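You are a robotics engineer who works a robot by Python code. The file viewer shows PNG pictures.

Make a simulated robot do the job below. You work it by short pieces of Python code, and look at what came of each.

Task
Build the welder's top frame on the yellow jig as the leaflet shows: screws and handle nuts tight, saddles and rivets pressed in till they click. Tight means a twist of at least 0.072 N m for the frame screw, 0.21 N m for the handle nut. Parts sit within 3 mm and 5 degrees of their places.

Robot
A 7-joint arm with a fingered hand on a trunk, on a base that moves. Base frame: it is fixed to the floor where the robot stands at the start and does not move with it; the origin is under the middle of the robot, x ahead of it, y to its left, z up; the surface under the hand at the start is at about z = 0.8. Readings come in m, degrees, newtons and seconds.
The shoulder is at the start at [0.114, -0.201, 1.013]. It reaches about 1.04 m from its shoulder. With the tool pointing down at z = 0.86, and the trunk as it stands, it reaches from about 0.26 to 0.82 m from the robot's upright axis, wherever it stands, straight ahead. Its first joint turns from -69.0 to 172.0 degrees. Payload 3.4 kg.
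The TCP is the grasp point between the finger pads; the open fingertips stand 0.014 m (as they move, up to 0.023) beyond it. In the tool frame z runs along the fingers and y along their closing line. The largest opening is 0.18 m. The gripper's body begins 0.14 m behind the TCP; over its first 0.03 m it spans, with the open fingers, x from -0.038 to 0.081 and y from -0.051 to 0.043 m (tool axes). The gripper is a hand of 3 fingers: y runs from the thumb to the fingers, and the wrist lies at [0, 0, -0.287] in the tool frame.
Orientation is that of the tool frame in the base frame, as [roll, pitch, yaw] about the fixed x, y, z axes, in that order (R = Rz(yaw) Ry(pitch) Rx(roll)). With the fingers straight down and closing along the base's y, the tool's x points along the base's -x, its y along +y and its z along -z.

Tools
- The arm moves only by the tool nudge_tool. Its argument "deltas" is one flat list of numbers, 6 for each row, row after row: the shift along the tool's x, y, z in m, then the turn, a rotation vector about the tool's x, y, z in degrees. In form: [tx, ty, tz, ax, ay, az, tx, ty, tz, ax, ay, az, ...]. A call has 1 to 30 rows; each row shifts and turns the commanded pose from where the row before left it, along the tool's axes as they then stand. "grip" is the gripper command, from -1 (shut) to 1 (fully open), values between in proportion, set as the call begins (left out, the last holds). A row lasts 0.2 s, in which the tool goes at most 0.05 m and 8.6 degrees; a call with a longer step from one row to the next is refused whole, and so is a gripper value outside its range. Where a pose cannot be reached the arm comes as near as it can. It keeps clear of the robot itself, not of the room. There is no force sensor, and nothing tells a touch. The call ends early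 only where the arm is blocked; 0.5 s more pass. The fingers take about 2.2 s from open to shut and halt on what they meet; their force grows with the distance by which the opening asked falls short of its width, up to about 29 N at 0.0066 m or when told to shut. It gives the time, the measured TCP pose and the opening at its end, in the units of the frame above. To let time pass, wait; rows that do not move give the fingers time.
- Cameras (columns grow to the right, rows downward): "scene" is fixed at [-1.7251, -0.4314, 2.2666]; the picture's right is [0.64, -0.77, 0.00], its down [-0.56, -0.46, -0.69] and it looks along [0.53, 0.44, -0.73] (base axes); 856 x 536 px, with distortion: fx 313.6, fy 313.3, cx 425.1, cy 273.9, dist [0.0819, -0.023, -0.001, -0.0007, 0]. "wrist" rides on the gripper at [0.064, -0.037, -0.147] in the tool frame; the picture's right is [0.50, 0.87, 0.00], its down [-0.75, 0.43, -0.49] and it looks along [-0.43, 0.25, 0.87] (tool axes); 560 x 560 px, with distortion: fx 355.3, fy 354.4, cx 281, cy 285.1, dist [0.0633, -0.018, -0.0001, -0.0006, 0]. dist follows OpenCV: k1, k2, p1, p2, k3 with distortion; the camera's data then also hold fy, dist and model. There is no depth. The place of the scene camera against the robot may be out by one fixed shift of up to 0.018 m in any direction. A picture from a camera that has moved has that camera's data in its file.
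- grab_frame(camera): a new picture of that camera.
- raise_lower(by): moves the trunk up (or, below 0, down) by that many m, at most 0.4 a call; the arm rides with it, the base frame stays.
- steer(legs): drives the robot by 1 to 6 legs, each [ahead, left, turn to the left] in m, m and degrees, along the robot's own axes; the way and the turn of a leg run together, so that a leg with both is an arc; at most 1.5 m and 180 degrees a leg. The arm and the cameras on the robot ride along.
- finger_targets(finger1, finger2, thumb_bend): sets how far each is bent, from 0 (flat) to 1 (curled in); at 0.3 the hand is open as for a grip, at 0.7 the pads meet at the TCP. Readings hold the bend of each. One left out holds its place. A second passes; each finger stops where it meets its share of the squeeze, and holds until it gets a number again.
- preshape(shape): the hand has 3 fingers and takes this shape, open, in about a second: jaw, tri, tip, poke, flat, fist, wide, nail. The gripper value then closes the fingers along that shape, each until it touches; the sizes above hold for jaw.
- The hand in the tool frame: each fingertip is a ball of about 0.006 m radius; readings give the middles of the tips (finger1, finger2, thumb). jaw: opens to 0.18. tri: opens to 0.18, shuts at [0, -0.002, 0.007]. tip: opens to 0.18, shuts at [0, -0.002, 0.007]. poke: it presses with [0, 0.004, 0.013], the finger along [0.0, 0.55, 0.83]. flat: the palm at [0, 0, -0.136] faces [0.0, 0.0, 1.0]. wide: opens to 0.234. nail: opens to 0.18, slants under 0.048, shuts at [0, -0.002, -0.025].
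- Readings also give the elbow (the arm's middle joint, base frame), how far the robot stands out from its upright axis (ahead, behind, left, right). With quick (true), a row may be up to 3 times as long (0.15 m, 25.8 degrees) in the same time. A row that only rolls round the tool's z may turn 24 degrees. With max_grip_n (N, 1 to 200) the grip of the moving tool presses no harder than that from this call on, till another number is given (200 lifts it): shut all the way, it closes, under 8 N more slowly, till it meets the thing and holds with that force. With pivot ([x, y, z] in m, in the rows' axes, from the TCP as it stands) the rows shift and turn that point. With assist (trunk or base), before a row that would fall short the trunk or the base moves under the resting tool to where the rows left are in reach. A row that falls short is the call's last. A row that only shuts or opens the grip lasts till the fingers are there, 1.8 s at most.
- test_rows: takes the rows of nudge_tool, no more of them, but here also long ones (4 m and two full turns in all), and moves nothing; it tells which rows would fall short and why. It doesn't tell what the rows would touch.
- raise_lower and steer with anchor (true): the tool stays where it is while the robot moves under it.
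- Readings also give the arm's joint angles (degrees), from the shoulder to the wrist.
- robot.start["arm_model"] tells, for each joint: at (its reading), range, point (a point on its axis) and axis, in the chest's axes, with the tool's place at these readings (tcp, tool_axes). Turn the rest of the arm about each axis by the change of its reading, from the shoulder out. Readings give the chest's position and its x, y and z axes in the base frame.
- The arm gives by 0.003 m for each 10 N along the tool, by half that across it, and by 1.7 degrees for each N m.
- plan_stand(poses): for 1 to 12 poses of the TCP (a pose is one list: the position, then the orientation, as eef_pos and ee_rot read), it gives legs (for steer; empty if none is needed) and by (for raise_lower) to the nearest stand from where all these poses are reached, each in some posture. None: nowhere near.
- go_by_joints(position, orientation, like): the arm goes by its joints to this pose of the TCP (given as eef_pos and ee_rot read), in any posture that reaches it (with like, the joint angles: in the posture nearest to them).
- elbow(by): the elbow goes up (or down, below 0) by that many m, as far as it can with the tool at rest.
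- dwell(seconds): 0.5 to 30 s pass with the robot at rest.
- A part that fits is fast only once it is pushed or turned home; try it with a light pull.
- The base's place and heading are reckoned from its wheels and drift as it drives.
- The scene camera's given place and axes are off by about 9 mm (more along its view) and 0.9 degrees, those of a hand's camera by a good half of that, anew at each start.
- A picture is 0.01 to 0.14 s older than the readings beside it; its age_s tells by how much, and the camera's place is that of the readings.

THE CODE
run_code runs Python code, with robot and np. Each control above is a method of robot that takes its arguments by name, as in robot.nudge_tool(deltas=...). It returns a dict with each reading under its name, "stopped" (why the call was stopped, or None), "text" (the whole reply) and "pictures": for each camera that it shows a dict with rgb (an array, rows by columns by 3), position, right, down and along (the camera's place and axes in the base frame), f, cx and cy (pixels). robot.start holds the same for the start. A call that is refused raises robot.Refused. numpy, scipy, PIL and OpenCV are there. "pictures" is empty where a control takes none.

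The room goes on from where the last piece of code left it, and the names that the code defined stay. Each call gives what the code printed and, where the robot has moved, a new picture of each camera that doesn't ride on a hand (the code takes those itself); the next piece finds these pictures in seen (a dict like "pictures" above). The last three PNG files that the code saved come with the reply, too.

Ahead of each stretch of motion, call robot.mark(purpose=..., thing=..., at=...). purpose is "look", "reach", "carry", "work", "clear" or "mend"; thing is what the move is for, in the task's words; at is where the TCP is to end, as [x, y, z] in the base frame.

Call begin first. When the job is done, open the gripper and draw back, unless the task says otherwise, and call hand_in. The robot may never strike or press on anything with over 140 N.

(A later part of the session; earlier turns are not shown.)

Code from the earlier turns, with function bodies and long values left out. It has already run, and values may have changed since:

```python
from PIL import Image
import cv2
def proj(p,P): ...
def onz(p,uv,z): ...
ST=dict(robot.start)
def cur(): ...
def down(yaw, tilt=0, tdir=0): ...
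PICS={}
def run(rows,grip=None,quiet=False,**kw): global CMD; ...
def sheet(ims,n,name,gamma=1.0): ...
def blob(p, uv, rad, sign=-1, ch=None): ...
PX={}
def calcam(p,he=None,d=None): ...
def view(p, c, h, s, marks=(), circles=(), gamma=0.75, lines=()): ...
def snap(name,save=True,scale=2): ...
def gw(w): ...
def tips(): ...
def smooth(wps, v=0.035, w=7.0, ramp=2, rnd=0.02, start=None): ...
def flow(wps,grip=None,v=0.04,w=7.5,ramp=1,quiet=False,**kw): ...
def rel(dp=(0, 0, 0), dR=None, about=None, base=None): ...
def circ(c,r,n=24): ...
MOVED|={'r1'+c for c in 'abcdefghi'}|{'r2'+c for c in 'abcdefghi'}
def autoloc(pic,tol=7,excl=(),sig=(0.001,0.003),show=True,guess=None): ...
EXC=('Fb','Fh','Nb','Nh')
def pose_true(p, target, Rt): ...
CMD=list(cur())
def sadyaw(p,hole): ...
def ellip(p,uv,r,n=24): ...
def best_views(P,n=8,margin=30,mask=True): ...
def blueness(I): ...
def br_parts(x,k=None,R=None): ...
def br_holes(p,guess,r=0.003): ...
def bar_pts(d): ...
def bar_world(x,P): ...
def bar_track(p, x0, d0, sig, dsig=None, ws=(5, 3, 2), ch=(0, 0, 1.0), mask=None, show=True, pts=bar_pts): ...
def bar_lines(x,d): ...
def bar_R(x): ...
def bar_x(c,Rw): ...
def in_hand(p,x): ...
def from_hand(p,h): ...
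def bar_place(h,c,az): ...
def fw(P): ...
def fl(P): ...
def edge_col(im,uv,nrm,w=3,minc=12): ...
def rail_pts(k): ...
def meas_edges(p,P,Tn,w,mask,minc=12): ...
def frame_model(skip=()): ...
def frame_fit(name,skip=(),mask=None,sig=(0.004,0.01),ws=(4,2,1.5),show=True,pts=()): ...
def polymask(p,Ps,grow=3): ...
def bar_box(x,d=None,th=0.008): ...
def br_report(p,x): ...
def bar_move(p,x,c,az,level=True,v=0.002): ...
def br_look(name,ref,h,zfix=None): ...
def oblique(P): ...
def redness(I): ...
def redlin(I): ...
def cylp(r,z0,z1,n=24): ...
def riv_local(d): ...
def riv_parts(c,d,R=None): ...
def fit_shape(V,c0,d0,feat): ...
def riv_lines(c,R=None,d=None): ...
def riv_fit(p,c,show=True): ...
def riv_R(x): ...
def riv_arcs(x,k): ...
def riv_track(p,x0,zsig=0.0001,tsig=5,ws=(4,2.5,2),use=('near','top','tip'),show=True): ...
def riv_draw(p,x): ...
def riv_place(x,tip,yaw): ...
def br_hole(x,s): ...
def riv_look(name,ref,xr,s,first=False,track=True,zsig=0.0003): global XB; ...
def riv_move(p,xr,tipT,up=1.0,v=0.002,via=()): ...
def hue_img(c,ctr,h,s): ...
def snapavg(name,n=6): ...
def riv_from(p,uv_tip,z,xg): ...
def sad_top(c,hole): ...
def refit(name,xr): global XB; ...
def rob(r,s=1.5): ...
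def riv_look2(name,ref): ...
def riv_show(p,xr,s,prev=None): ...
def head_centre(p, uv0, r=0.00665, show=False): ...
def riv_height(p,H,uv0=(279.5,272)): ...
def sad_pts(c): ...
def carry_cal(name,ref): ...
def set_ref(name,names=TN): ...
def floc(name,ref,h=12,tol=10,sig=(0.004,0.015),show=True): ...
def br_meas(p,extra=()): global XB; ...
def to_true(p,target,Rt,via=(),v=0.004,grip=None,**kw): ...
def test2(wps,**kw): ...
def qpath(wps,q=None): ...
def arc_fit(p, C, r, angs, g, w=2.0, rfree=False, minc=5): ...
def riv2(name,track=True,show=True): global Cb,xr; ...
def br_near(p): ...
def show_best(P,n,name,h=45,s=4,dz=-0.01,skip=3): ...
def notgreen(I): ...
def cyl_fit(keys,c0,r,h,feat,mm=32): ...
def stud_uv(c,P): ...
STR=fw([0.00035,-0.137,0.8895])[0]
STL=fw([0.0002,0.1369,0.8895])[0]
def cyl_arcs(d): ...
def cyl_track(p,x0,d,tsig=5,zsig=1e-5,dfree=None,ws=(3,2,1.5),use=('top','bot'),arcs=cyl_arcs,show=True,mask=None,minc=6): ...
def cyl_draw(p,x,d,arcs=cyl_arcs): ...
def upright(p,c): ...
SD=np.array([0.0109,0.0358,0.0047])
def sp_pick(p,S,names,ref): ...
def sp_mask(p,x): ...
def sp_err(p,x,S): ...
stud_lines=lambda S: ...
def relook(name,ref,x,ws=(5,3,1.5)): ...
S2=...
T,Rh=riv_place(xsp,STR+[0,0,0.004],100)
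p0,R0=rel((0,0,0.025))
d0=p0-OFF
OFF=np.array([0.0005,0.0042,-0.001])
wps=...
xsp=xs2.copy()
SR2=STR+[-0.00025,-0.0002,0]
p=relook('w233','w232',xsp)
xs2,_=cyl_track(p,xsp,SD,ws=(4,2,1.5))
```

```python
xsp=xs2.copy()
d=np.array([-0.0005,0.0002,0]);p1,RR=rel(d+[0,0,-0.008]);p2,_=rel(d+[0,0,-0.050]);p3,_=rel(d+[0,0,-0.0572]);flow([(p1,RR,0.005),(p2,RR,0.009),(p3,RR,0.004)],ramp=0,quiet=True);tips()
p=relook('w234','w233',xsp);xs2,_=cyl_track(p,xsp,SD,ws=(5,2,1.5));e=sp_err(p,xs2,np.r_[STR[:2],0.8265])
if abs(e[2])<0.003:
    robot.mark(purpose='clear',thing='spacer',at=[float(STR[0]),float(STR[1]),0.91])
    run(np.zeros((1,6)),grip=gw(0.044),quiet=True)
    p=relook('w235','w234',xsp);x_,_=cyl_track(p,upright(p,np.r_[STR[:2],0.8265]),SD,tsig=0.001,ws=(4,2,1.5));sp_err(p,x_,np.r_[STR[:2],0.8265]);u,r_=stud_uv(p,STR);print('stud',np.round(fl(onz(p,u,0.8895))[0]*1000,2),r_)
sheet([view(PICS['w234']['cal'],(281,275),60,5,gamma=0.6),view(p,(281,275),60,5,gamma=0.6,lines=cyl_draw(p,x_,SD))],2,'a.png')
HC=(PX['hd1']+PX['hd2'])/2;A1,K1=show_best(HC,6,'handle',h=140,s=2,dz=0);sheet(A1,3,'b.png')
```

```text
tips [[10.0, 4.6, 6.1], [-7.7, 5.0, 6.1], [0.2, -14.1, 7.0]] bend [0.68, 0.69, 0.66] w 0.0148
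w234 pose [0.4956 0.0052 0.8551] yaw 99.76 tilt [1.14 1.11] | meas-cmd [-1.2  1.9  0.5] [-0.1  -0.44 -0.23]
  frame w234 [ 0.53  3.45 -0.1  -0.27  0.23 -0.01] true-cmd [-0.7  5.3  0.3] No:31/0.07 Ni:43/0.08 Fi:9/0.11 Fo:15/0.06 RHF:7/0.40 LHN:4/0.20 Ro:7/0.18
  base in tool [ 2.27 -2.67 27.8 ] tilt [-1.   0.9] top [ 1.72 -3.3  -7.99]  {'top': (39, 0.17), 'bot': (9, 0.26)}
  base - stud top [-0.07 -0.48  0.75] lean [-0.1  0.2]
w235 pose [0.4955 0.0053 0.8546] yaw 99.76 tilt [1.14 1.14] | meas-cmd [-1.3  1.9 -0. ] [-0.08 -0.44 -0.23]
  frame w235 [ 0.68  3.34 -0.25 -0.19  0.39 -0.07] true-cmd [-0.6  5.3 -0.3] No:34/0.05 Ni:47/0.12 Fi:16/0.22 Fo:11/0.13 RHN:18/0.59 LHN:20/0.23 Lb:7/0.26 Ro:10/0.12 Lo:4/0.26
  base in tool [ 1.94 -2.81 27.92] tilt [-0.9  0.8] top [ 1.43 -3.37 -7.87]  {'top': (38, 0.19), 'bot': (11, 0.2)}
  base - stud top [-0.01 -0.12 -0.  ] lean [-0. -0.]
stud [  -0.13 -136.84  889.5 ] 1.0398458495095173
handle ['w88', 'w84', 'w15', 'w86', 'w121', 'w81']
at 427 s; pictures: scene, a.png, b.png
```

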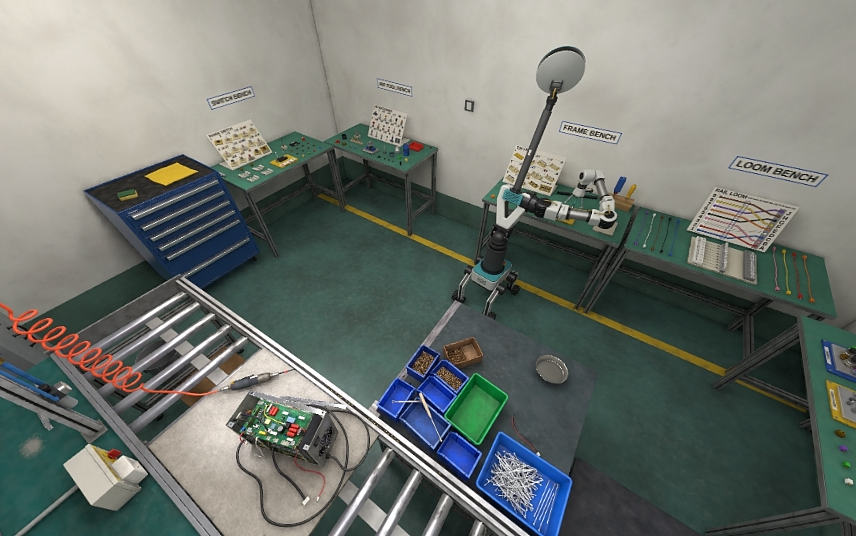

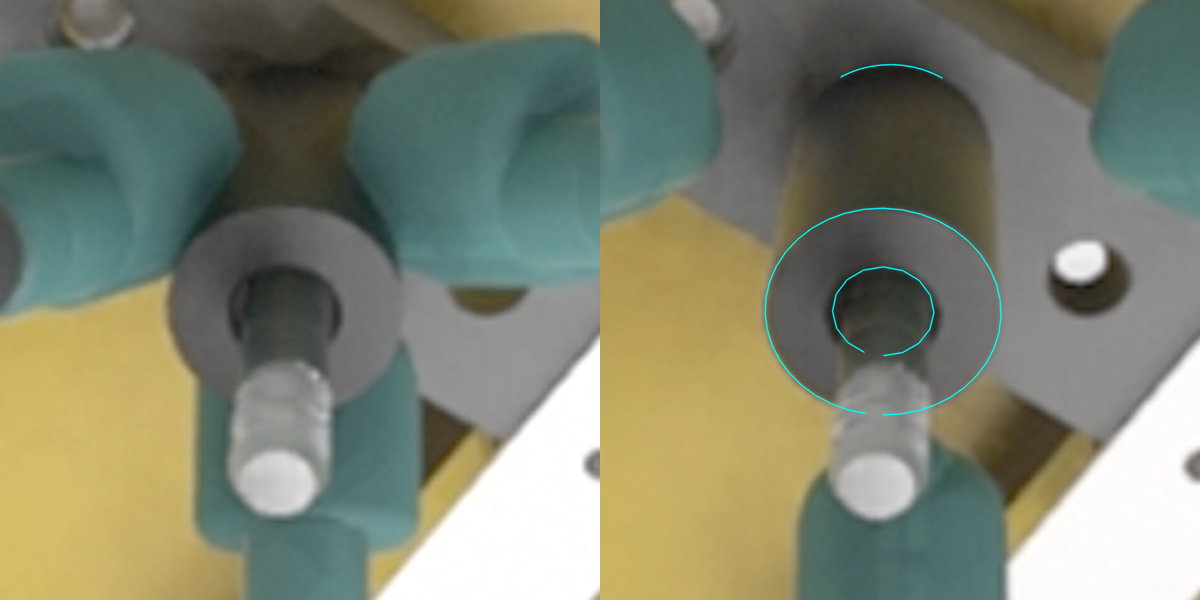

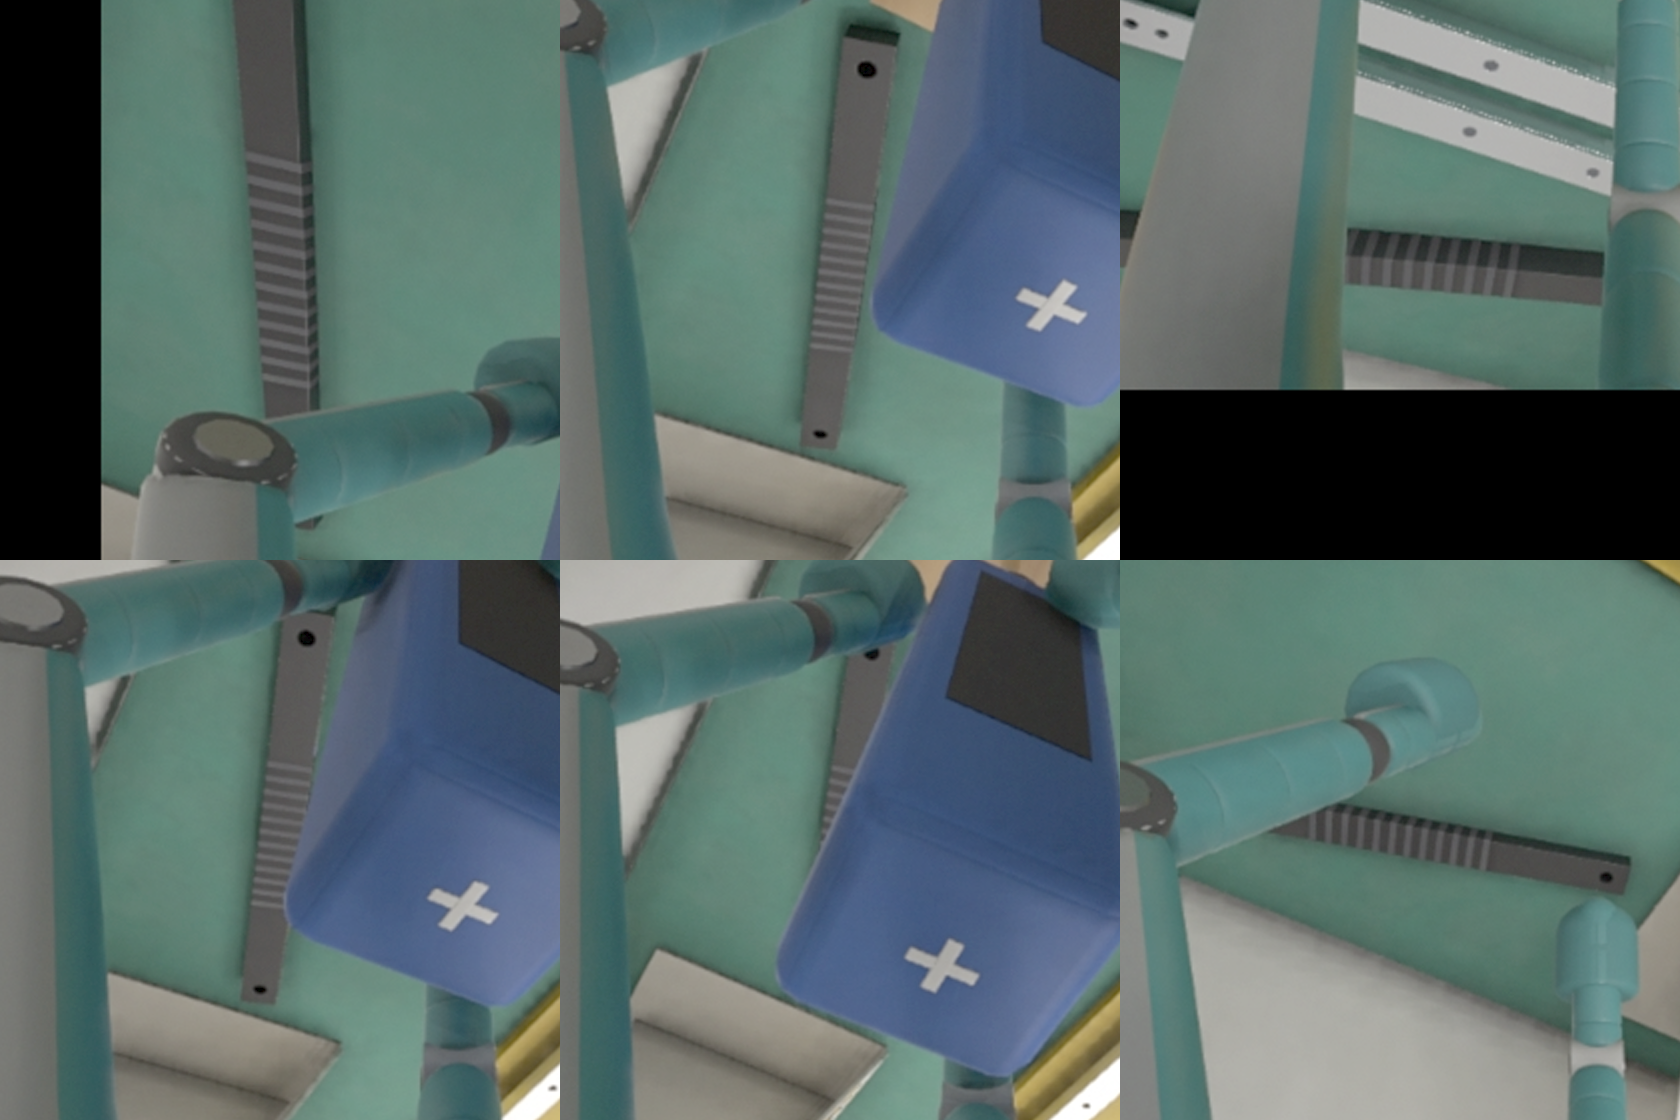

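```python
import inspect
print(cur(), OFF, CMD)
print({k:v for k,v in ST.items() if k not in ('pictures','text')})
```

```text
(array([0.4973, 0.0051, 0.8551]), array([[ 0.1702, -0.9853,  0.0159],
       [-0.9853, -0.1698,  0.0205],
       [-0.0175, -0.0192, -0.9997]])) [ 0.0005  0.0042 -0.001 ] [array([0.4968, 0.0034, 0.8547]), array([[ 0.1738, -0.9847,  0.0121],
       [-0.9846, -0.1735,  0.0213],
       [-0.0189, -0.0156, -0.9997]])]
{'stopped': None, 'time': 426.9, 'eef_pos': [0.4973, 0.0051, 0.8551], 'ee_rot': [-178.9, 1.0, -80.2], 'gripper_width': 0.0424, 'shape': 'jaw', 'bend': [0.61, 0.6, 0.61], 'fingertips': [[0.0238, 0.0142, 0.0067], [-0.0239, 0.0139, 0.0067], [-0.0001, -0.0277, 0.0074]], 'joint angles': [119.9, 78.8, -79.9, 120.0, -77.5, 105.5, 33.4], 'elbow': [0.265, -0.2514, 1.0387], 'trunk travel left (down, up)': [-0.121, 0.421], 'robot x, y, heading': [0.044, 0.3215, 0.4], 'stands out': [0.545, 0.259, 0.254, 0.652], 'chest position': [0.1488, 0.3157, 1.0157], 'chest axes': [[0.9451, 0.001, -0.3267], [0.0009, 1.0, 0.0055], [0.3267, -0.0055, 0.9451]], 'arm_model': {'at': [144.51, 40.48, -86.27, 91.11, -60.1, 115.18, 148.31], 'range': [[-66.0, 170.0], [-23.0, 147.0], [-147.0, 147.0], [2.0, 144.0], [-164.0, 164.0], [-115.0, 115.0], [-172.0, 172.0]], 'point': [[0.0149, -0.122, -0.0001], [0.0148, -0.1969, 0.0002], [0.0653, -0.2717, 0.0722], [0.1936, -0.4216, 0.2584], [0.2434, -0.3541, 0.3415], [0.2656, -0.1325, 0.4562], [0.2835, -0.1329, 0.4041]], 'axis': [[-0.0013, -1.0, 0.0038], [0.817, -0.0032, -0.5766], [0.4378, -0.6474, 0.6239], [-0.8397, -0.0464, 0.5411], [0.3128, 0.7731, 0.5518], [-0.8034, 0.5252, -0.2805], [0.3254, -0.0072, -0.9455]], 'slides': [False, False, False, False, False, False, False], 'tcp': [0.3591, -0.1345, 0.1846], 'tool_axes': [[-0.9456,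 0.0, -0.3255], [0.0023, 1.0, -0.0068], [0.3254, -0.0072, -0.9455]]}, "joints allow a turn about the tool's z of": [140.0, -200.0]}
at 427 s; pictures: none, as the robot has not moved
```

```python
print(HC, PX['hd1'], PX['hd2'], STL, STR)
print(best_views(HC,12))
r=robot.grab_frame(camera='scene');im=r['pictures']['scene']['rgb']
Image.fromarray(im[100:330,330:650]).resize((1280,920),Image.LANCZOS).save('sc.png')
ims,L=show_best(HC,4,'handle',h=200,s=2,dz=0)
sheet(ims,2,'hd.png')
import os;print([f for f in os.listdir('.') if 'leaf' in f.lower()])
```

```text
[0.803  0.073  0.8127] [0.7466 0.1977 0.8125] [ 0.8594 -0.0517  0.813 ] [0.4681 0.2799 0.8895] [0.4997 0.0078 0.8895]
[(0.194, 'w34', [37, 156], False), (0.199, 'w38', [46, 151], False), (0.422, 'w88', [89, 186], True), (0.423, 'w84', [185, 398], True), (0.425, 'w124', [199, 408], True), (0.425, 'w85', [185, 401], True), (0.426, 'w123', [199, 408], True), (0.438, 'w15', [158, 505], True), (0.438, 'w16', [158, 505], True), (0.44, 'w14', [149, 499], True), (0.443, 'w86', [191, 383], True), (0.453, 'w122', [212, 385], True)]
handle ['w88', 'w84', 'w15', 'w86']
[]
at 427 s; pictures: sc.png, hd.png
```

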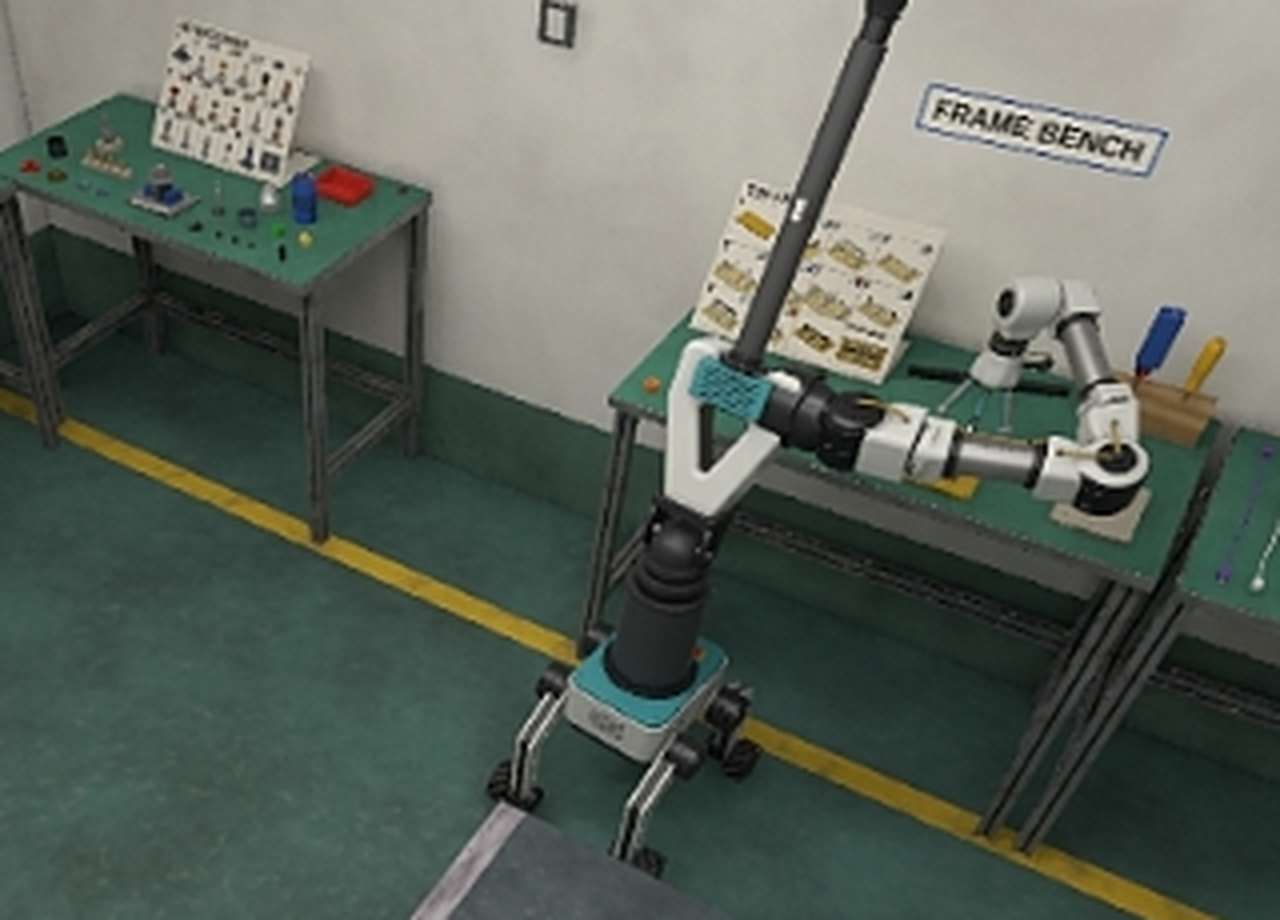

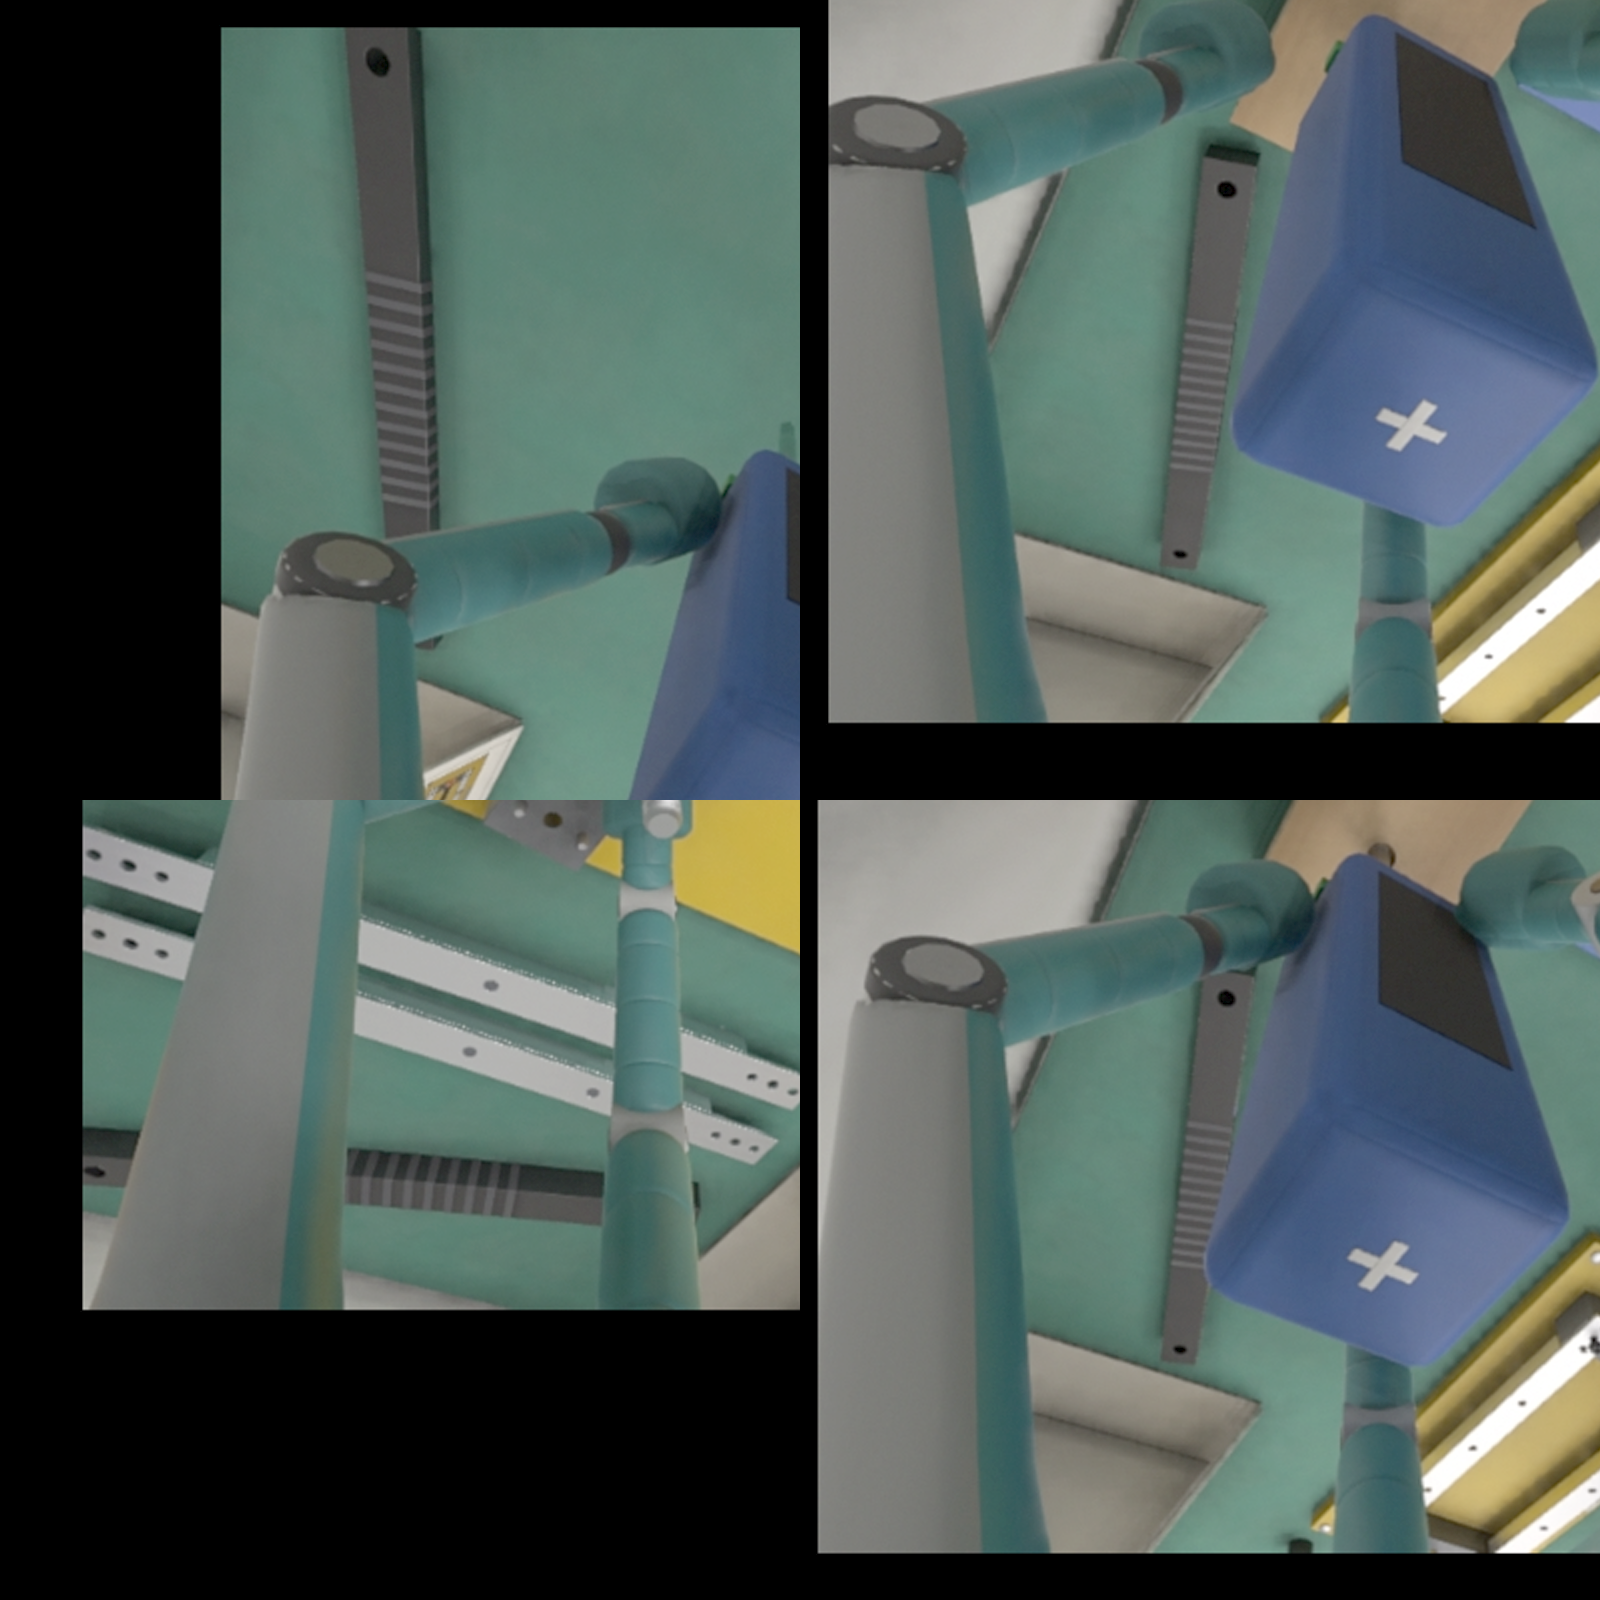

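```python
Rg=down(114.3)
G0=HC-Rg@np.array([0,-0.0065,0]);G0[2]=0.8155
print(G0)
p0=CMD[0]+OFF
wps=[(p0+[0,0,0.04],CMD[1],0.02),(p0+[0.03,0.005,0.06],down(102),0.03),(G0+[-0.03,-0.005,0.075],down(113)),(G0+[0,0,0.055],Rg,0.02)]
test2(wps+[(G0,Rg)]);qpath(wps+[(G0,Rg),(G0+[0,0,0.09],Rg),(np.array([0.49,0.144,0.91]),down(96.5)),(np.array([0.49,0.144,0.875]),down(96.5))])
```

```text
[0.7971 0.0703 0.8155]
13 every row is in reach
[0.497 0.008 0.894] [123.  77. -78. 116. -75. 110.  32.] 0.0
[0.527 0.013 0.914] [124.  71. -78. 110. -76. 113.  30.] 0.0
[0.767 0.065 0.89 ] [121.  40. -85.  63. -87. 106.   1.] 0.0
[0.797 0.07  0.87 ] [120.  36. -86.  56. -89. 104.  -4.] 0.0
[0.797 0.07  0.816] [115.  38. -87.  59. -89.  99.  -3.] 0.0
[0.797 0.07  0.906] [122.  35. -85.  53. -89. 107.  -5.] 0.0
[0.49  0.144 0.91 ] [130.  57. -84. 119. -68. 105.  59.] 0.0
[0.49  0.144 0.875] [127.  58. -86. 122. -71. 101.  59.] 0.0
at 427 s; pictures: scene
```

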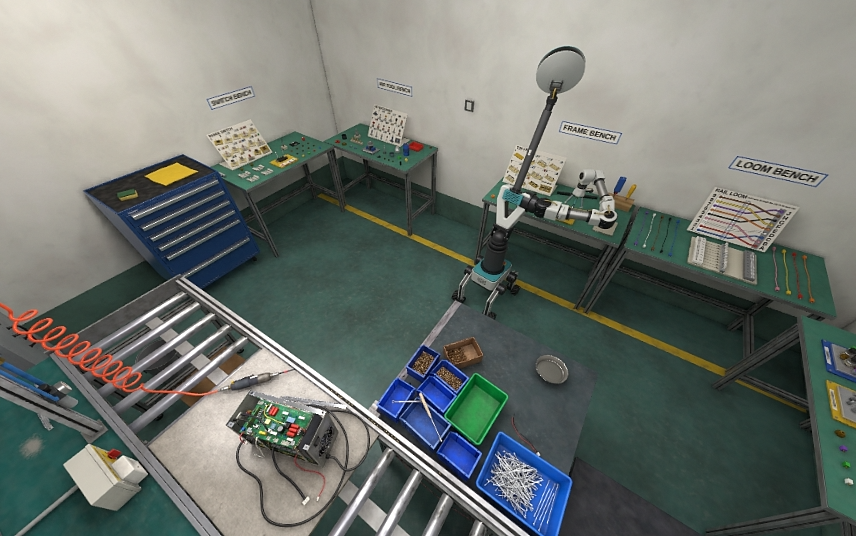

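```python
robot.mark(purpose='clear',thing='spacer',at=[float(v) for v in p0+[0.03,0.005,0.06]])
rows=smooth([(p0+[0,0,0.04],CMD[1],0.02),(p0+[0.03,0.005,0.06],down(102),0.03),(G0+[-0.03,-0.005,0.075],down(113)),(G0+[0,0,0.05],Rg,0.02)],0.04,7.5,1)
print(len(rows))
robot.mark(purpose='reach',thing='handle',at=[float(v) for v in G0])
run(rows,grip=gw(0.046))
p=snap('w236')
```

```text
13
t 430.0 pos [0.7972, 0.0658, 0.8676] rot [-179.8, -0.1, -65.9] w 0.0452 q [120.3, 37.5, -86.5, 58.8, -88.0, 103.3, -2.4] stop None
   meas-cmd mm [ 0.6 -0.3  1.1] deg [-0.01 -0.22 -0.2 ]
w236 pose [0.7956 0.0669 0.8673] yaw 114.05 tilt [0.45 0.07] | meas-cmd [-0.9  0.7  0.8] [ 0.07 -0.45 -0.26]
at 430 s; pictures: scene, w236.png
```

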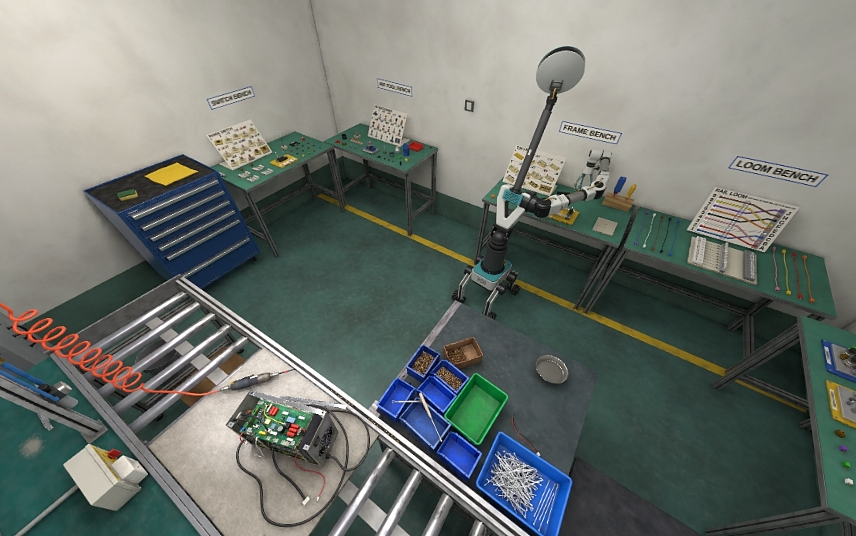

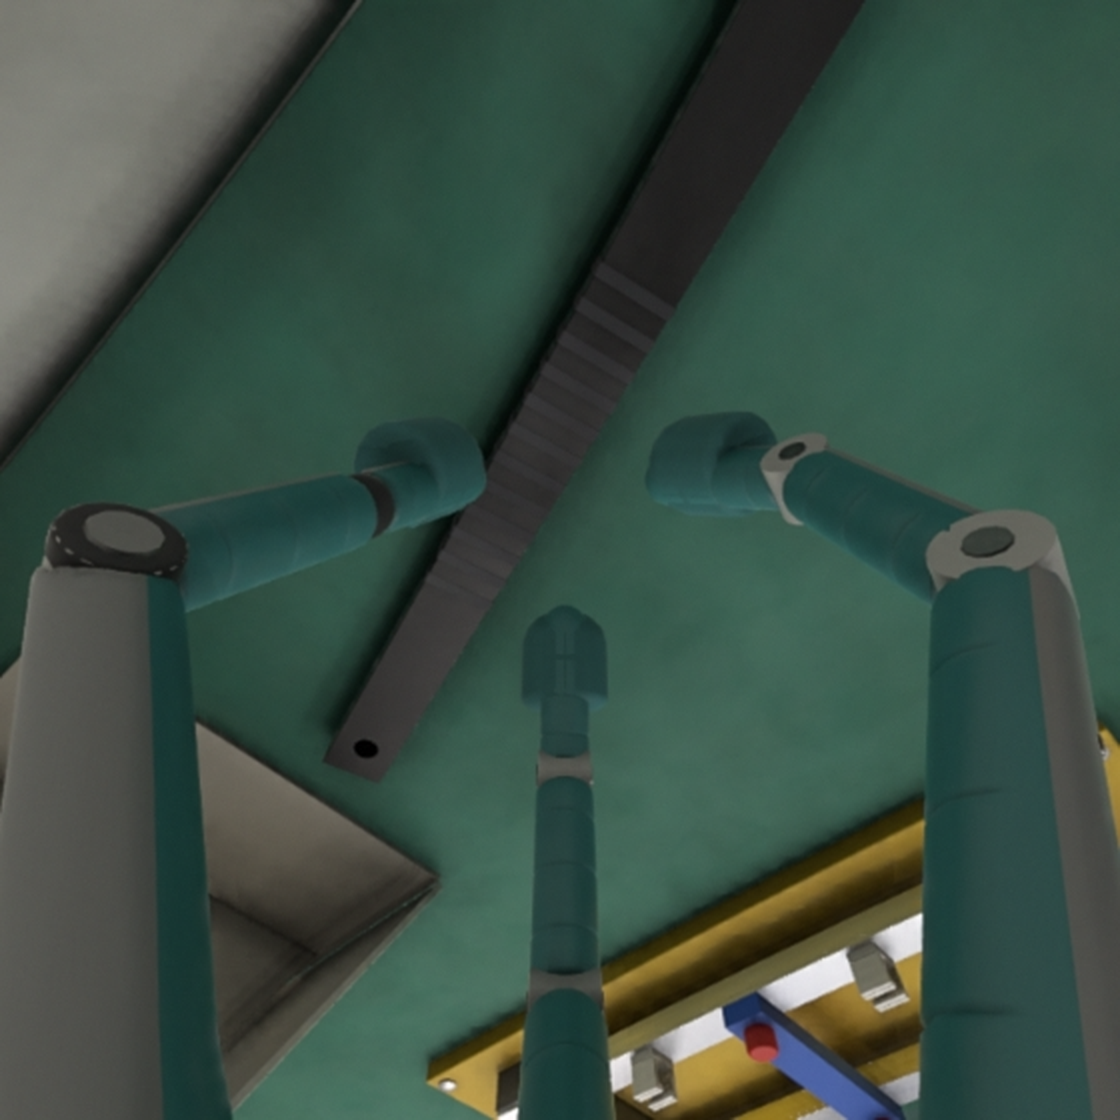

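```python
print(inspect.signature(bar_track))
x0=np.array([0.803,0.073,0.8127,0,0,np.radians(114.3)]);HD=[0.300,0.022,0.137,0.0045]
def hview(p,x,d,name,th=0.013,g=0.5):
    L=bar_lines(x,d)
    a=view(p,(280,280),280,1.5,lines=L,gamma=g)
    ims=[view(p,tuple(proj(p,bar_world(x,np.array([[s,0,0.]])))[0]),45,4.6,lines=L,gamma=g) for s in (0.137,0.03,-0.03,-0.075)]
    o=Image.new('RGB',(840+828,840));o.paste(a,(0,0))
    for k,i in enumerate(ims): o.paste(i,(840+k%2*414,k//2*414))
    o.save(name)
hview(p,x0,HD,'a.png')
```

```text
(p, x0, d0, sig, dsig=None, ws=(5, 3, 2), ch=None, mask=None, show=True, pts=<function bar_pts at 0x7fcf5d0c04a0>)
at 430 s; pictures: a.png
```

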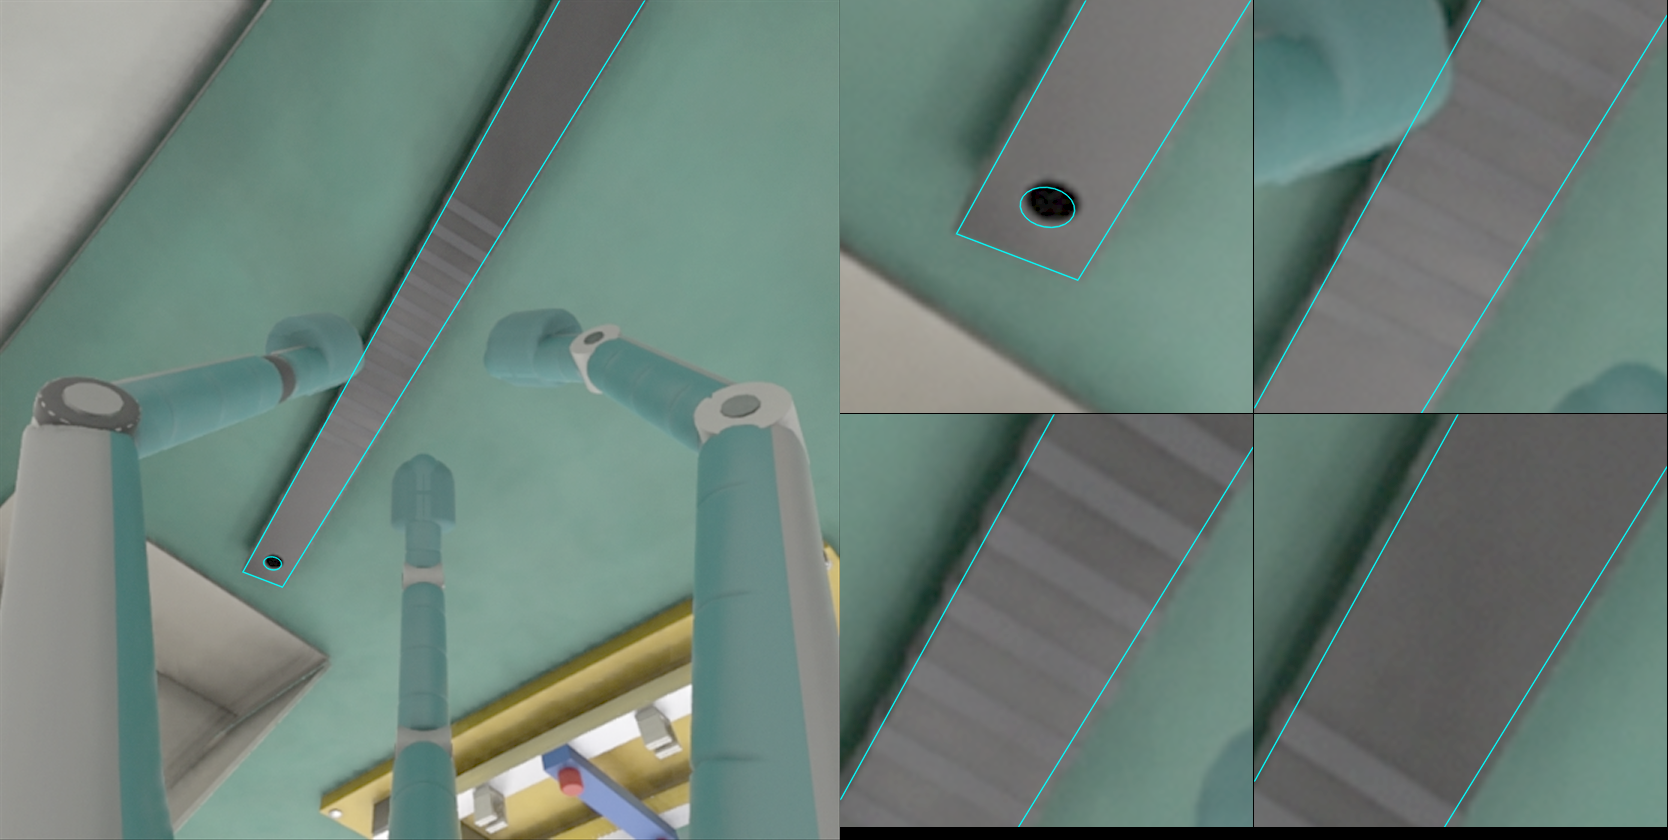

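```python
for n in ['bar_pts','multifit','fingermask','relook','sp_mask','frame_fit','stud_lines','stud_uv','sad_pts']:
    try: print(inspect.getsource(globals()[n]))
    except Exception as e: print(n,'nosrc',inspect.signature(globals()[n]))
o=bar_track(p,x0,[0.299,0.024,0.137,0.0045],[0.003,0.003,0.0005,0.001,0.001,0.02],[0.002,0.002,1e-5,0.0005],ws=(3,2,2));print(o)
```

```text
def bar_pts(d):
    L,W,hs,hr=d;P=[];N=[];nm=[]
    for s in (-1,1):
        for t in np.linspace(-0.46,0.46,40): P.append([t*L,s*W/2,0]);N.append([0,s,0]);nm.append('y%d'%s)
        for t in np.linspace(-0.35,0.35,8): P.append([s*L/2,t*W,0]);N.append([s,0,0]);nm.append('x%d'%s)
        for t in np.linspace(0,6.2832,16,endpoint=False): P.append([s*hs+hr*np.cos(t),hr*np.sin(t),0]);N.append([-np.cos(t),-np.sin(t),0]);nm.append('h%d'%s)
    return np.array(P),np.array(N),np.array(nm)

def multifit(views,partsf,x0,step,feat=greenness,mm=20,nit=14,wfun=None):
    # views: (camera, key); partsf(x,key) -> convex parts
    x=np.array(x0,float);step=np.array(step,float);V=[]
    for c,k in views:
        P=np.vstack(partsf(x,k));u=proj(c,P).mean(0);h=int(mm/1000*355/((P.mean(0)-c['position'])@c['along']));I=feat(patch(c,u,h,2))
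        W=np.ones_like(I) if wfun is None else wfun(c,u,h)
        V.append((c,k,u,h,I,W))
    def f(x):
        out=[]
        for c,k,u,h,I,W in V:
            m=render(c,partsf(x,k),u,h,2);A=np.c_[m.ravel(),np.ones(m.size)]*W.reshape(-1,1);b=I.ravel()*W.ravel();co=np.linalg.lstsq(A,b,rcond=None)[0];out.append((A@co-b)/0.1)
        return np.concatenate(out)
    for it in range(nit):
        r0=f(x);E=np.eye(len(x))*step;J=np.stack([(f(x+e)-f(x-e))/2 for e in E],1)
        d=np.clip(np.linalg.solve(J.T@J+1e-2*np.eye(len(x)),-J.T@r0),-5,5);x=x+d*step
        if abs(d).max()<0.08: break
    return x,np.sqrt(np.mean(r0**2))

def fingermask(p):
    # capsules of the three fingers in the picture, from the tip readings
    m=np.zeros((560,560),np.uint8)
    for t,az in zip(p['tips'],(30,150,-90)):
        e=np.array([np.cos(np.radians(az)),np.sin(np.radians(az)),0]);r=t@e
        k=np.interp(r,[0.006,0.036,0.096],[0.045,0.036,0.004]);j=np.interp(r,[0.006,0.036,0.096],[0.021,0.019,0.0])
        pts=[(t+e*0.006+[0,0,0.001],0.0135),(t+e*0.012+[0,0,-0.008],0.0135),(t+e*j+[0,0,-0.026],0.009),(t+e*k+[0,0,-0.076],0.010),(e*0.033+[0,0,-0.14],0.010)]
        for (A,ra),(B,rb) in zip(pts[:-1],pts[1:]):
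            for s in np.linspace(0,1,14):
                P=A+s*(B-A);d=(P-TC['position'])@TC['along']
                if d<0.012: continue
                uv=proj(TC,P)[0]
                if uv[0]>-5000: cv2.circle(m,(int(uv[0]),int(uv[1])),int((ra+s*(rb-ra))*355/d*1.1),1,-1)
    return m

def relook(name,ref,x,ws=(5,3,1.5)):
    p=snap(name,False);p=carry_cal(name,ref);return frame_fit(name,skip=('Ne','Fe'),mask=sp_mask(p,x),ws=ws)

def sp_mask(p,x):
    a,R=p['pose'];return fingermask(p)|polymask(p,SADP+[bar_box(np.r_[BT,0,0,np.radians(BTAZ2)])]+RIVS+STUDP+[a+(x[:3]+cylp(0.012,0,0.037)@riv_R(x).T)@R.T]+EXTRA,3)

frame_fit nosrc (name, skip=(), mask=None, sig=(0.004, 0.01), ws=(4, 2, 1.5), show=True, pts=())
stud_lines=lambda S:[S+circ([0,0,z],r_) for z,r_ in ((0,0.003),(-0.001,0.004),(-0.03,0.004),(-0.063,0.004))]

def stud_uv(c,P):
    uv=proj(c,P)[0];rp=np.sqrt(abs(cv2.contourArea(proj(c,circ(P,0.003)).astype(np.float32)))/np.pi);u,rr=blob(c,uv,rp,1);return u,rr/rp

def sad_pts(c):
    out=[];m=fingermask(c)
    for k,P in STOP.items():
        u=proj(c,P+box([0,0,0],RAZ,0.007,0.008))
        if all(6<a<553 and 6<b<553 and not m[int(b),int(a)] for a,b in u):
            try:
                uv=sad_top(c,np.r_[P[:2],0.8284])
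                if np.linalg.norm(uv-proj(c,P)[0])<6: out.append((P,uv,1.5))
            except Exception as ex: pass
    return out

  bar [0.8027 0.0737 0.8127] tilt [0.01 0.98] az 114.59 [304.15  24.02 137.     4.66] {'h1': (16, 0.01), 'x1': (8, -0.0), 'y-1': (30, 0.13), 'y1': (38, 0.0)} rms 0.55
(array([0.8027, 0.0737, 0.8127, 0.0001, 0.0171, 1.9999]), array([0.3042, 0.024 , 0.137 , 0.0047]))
at 430 s; pictures: none, as the robot has not moved
```

```python
xh=np.array([0.8027,0.0736,0.8127,0,0,np.radians(114.5)]);Rg=down(114.5)
G0=xh[:3]-Rg@np.array([0,-0.0066,0]);G0[2]=0.8160
print(p['pose'][0],np.round((p['pose'][0]-CMD[0])*1000,1),G0)
pc,Rc=pose_true(p,G0,Rg)
robot.mark(purpose='reach',thing='handle',at=[float(v) for v in G0])
flow([(pc+[0,0,0.02],Rc,0.015),(pc,Rc,0.008)],ramp=1)
p=snap('w237',False);print(p['pose'][0])
o=bar_track(p,xh,[0.302,0.024,0.137,0.0046],[0.003,0.003,0.002,0.001,0.001,0.02],[0.002,1e-5,1e-5,0.0005],ws=(4,2,2));print(in_hand(p,o[0])[0])
hview(p,o[0],o[1],'a.png')
```

```text
[0.7956 0.0669 0.8673] [-0.9  0.7  0.8] [0.7967 0.0709 0.816 ]
t 432.4 pos [0.7984, 0.069, 0.8168] rot [-179.7, 0.1, -65.4] w 0.0452 q [116.1, 38.6, -86.8, 61.4, -89.0, 98.9, -1.6] stop None
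   meas-cmd mm [ 0.8 -1.1  1.6] deg [ 0.22 -0.23 -0.16]
w237 pose [0.7973 0.0715 0.8154] yaw 114.52 tilt [0.46 0.15] | meas-cmd [-0.3  1.4  0.2] [ 0.15 -0.45 -0.24]
[0.7973 0.0715 0.8154]
  bar [0.8002 0.0768 0.8081] tilt [ 0.   -0.01] az 114.26 [304.05  24.   137.     4.76] {'h1': (16, 0.01), 'x1': (8, -0.0), 'y-1': (36, 0.0), 'y1': (32, 0.09)} rms 0.32
[-0.0036 -0.0048  0.0074]
at 432 s; pictures: scene, a.png
```

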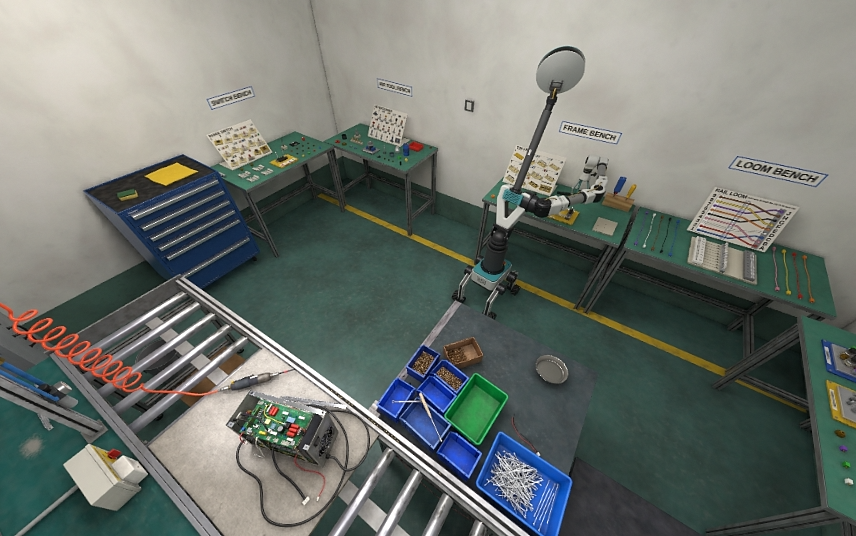

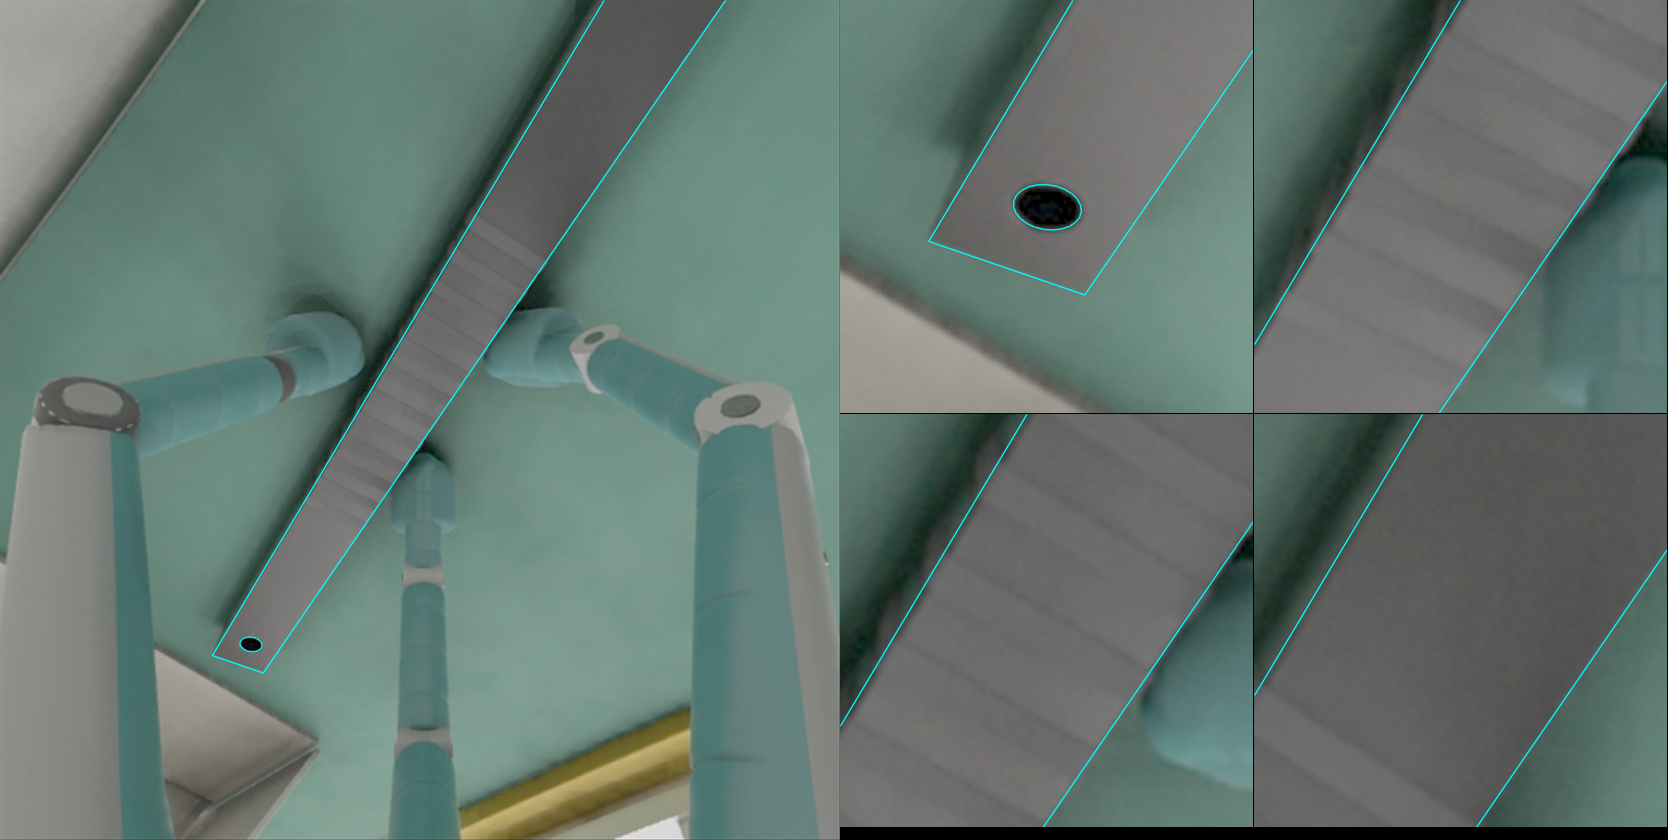

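```python
pa=calcam(PICS['w236']);pb=calcam(PICS['w237'])
def hole_uv(c,P,r=0.0045):
    uv=proj(c,P)[0];rp=np.sqrt(abs(cv2.contourArea(proj(c,circ(P,r)).astype(np.float32)))/np.pi);u,rr=blob(c,uv,rp,-1);return u,rr/rp
ua,ra=hole_uv(pa,PX['hd1']);ub,rb=hole_uv(pb,bar_world(o[0],np.array([[0.137,0,0]]))[0]);print(ua,ra,ub,rb)
for z in (0.808,0.810,0.812,0.814):
    print(z,onz(pa,ua,z)[0],onz(pb,ub,z)[0])
    for c in (pa,pb):
        xx=xh.copy();xx[2]=z
        bar_track(c,xx,[0.302,0.0235,0.137,0.0046],[0.003,0.003,1e-6,1e-6,1e-6,0.02],[0.003,0.003,1e-6,0.0005],ws=(4,2,2))
# edge profiles
ims=[]
for c in (pa,pb):
    for s,t in ((0.15,0.012),(0.15,-0.012),(-0.055,-0.012),(-0.055,0.012)):
        ims.append(view(c,tuple(proj(c,bar_world(xh,np.array([[s,t,0.]])))[0]),22,10,gamma=0.45))
sheet(ims,4,'a.png')
```

```text
[182.4199 373.9794] 1.0240540341390734 [167.1112 429.3536] 1.061874447168602
0.808 [0.7446 0.2003 0.808 ] [0.7438 0.2018 0.808 ]
  bar [0.8008 0.0754 0.808 ] tilt [ 0. -0.] az 114.25 [304.    23.91 137.     4.68] {'h1': (16, 0.05), 'x1': (8, -0.0), 'y-1': (32, -0.01), 'y1': (39, 0.03)} rms 0.28
  bar [0.8002 0.0769 0.808 ] tilt [ 0. -0.] az 114.26 [304.08  24.03 137.     4.76] {'h1': (16, 0.01), 'x1': (8, -0.02), 'y-1': (36, 0.02), 'y1': (33, 0.06)} rms 0.31
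0.81 [0.7457 0.1986 0.81  ] [0.7453 0.1996 0.81  ]
  bar [0.802  0.0737 0.81  ] tilt [ 0. -0.] az 114.28 [303.74  23.76 137.     4.64] {'h1': (16, 0.04), 'x1': (8, -0.02), 'y-1': (28, -0.01), 'y1': (39, 0.07)} rms 0.30
  bar [0.8017 0.0747 0.81  ] tilt [ 0. -0.] az 114.26 [303.71  23.68 137.     4.71] {'h1': (16, 0.0), 'x1': (8, 0.0), 'y-1': (35, -0.02), 'y1': (31, 0.05)} rms 0.32
0.812 [0.7468 0.1969 0.812 ] [0.7468 0.1974 0.812 ]
  bar [0.8031 0.072  0.812 ] tilt [0. 0.] az 114.29 [303.48  23.61 137.     4.59] {'h1': (16, 0.03), 'x1': (8, -0.01), 'y-1': (24, 0.0), 'y1': (38, 0.04)} rms 0.40
  bar [0.8032 0.0725 0.812 ] tilt [ 0. -0.] az 114.26 [303.33  23.41 137.     4.65] {'h1': (16, 0.0), 'x1': (8, 0.0), 'y-1': (35, 0.02), 'y1': (31, 0.03)} rms 0.35
0.814 [0.7479 0.1952 0.814 ] [0.7483 0.1952 0.814 ]
  bar [0.8041 0.0703 0.814 ] tilt [ 0. -0.] az 114.26 [303.16  23.28 137.     4.55] {'h1': (16, 0.03), 'x1': (8, -0.03), 'y-1': (30, -0.01), 'y1': (38, 0.03)} rms 0.35
  bar [0.8047 0.0703 0.814 ] tilt [0. 0.] az 114.26 [302.96  23.07 137.     4.59] {'h1': (16, 0.01), 'x1': (8, 0.0), 'y-1': (35, 0.01), 'y1': (30, 0.03)} rms 0.28
at 432 s; pictures: a.png
```

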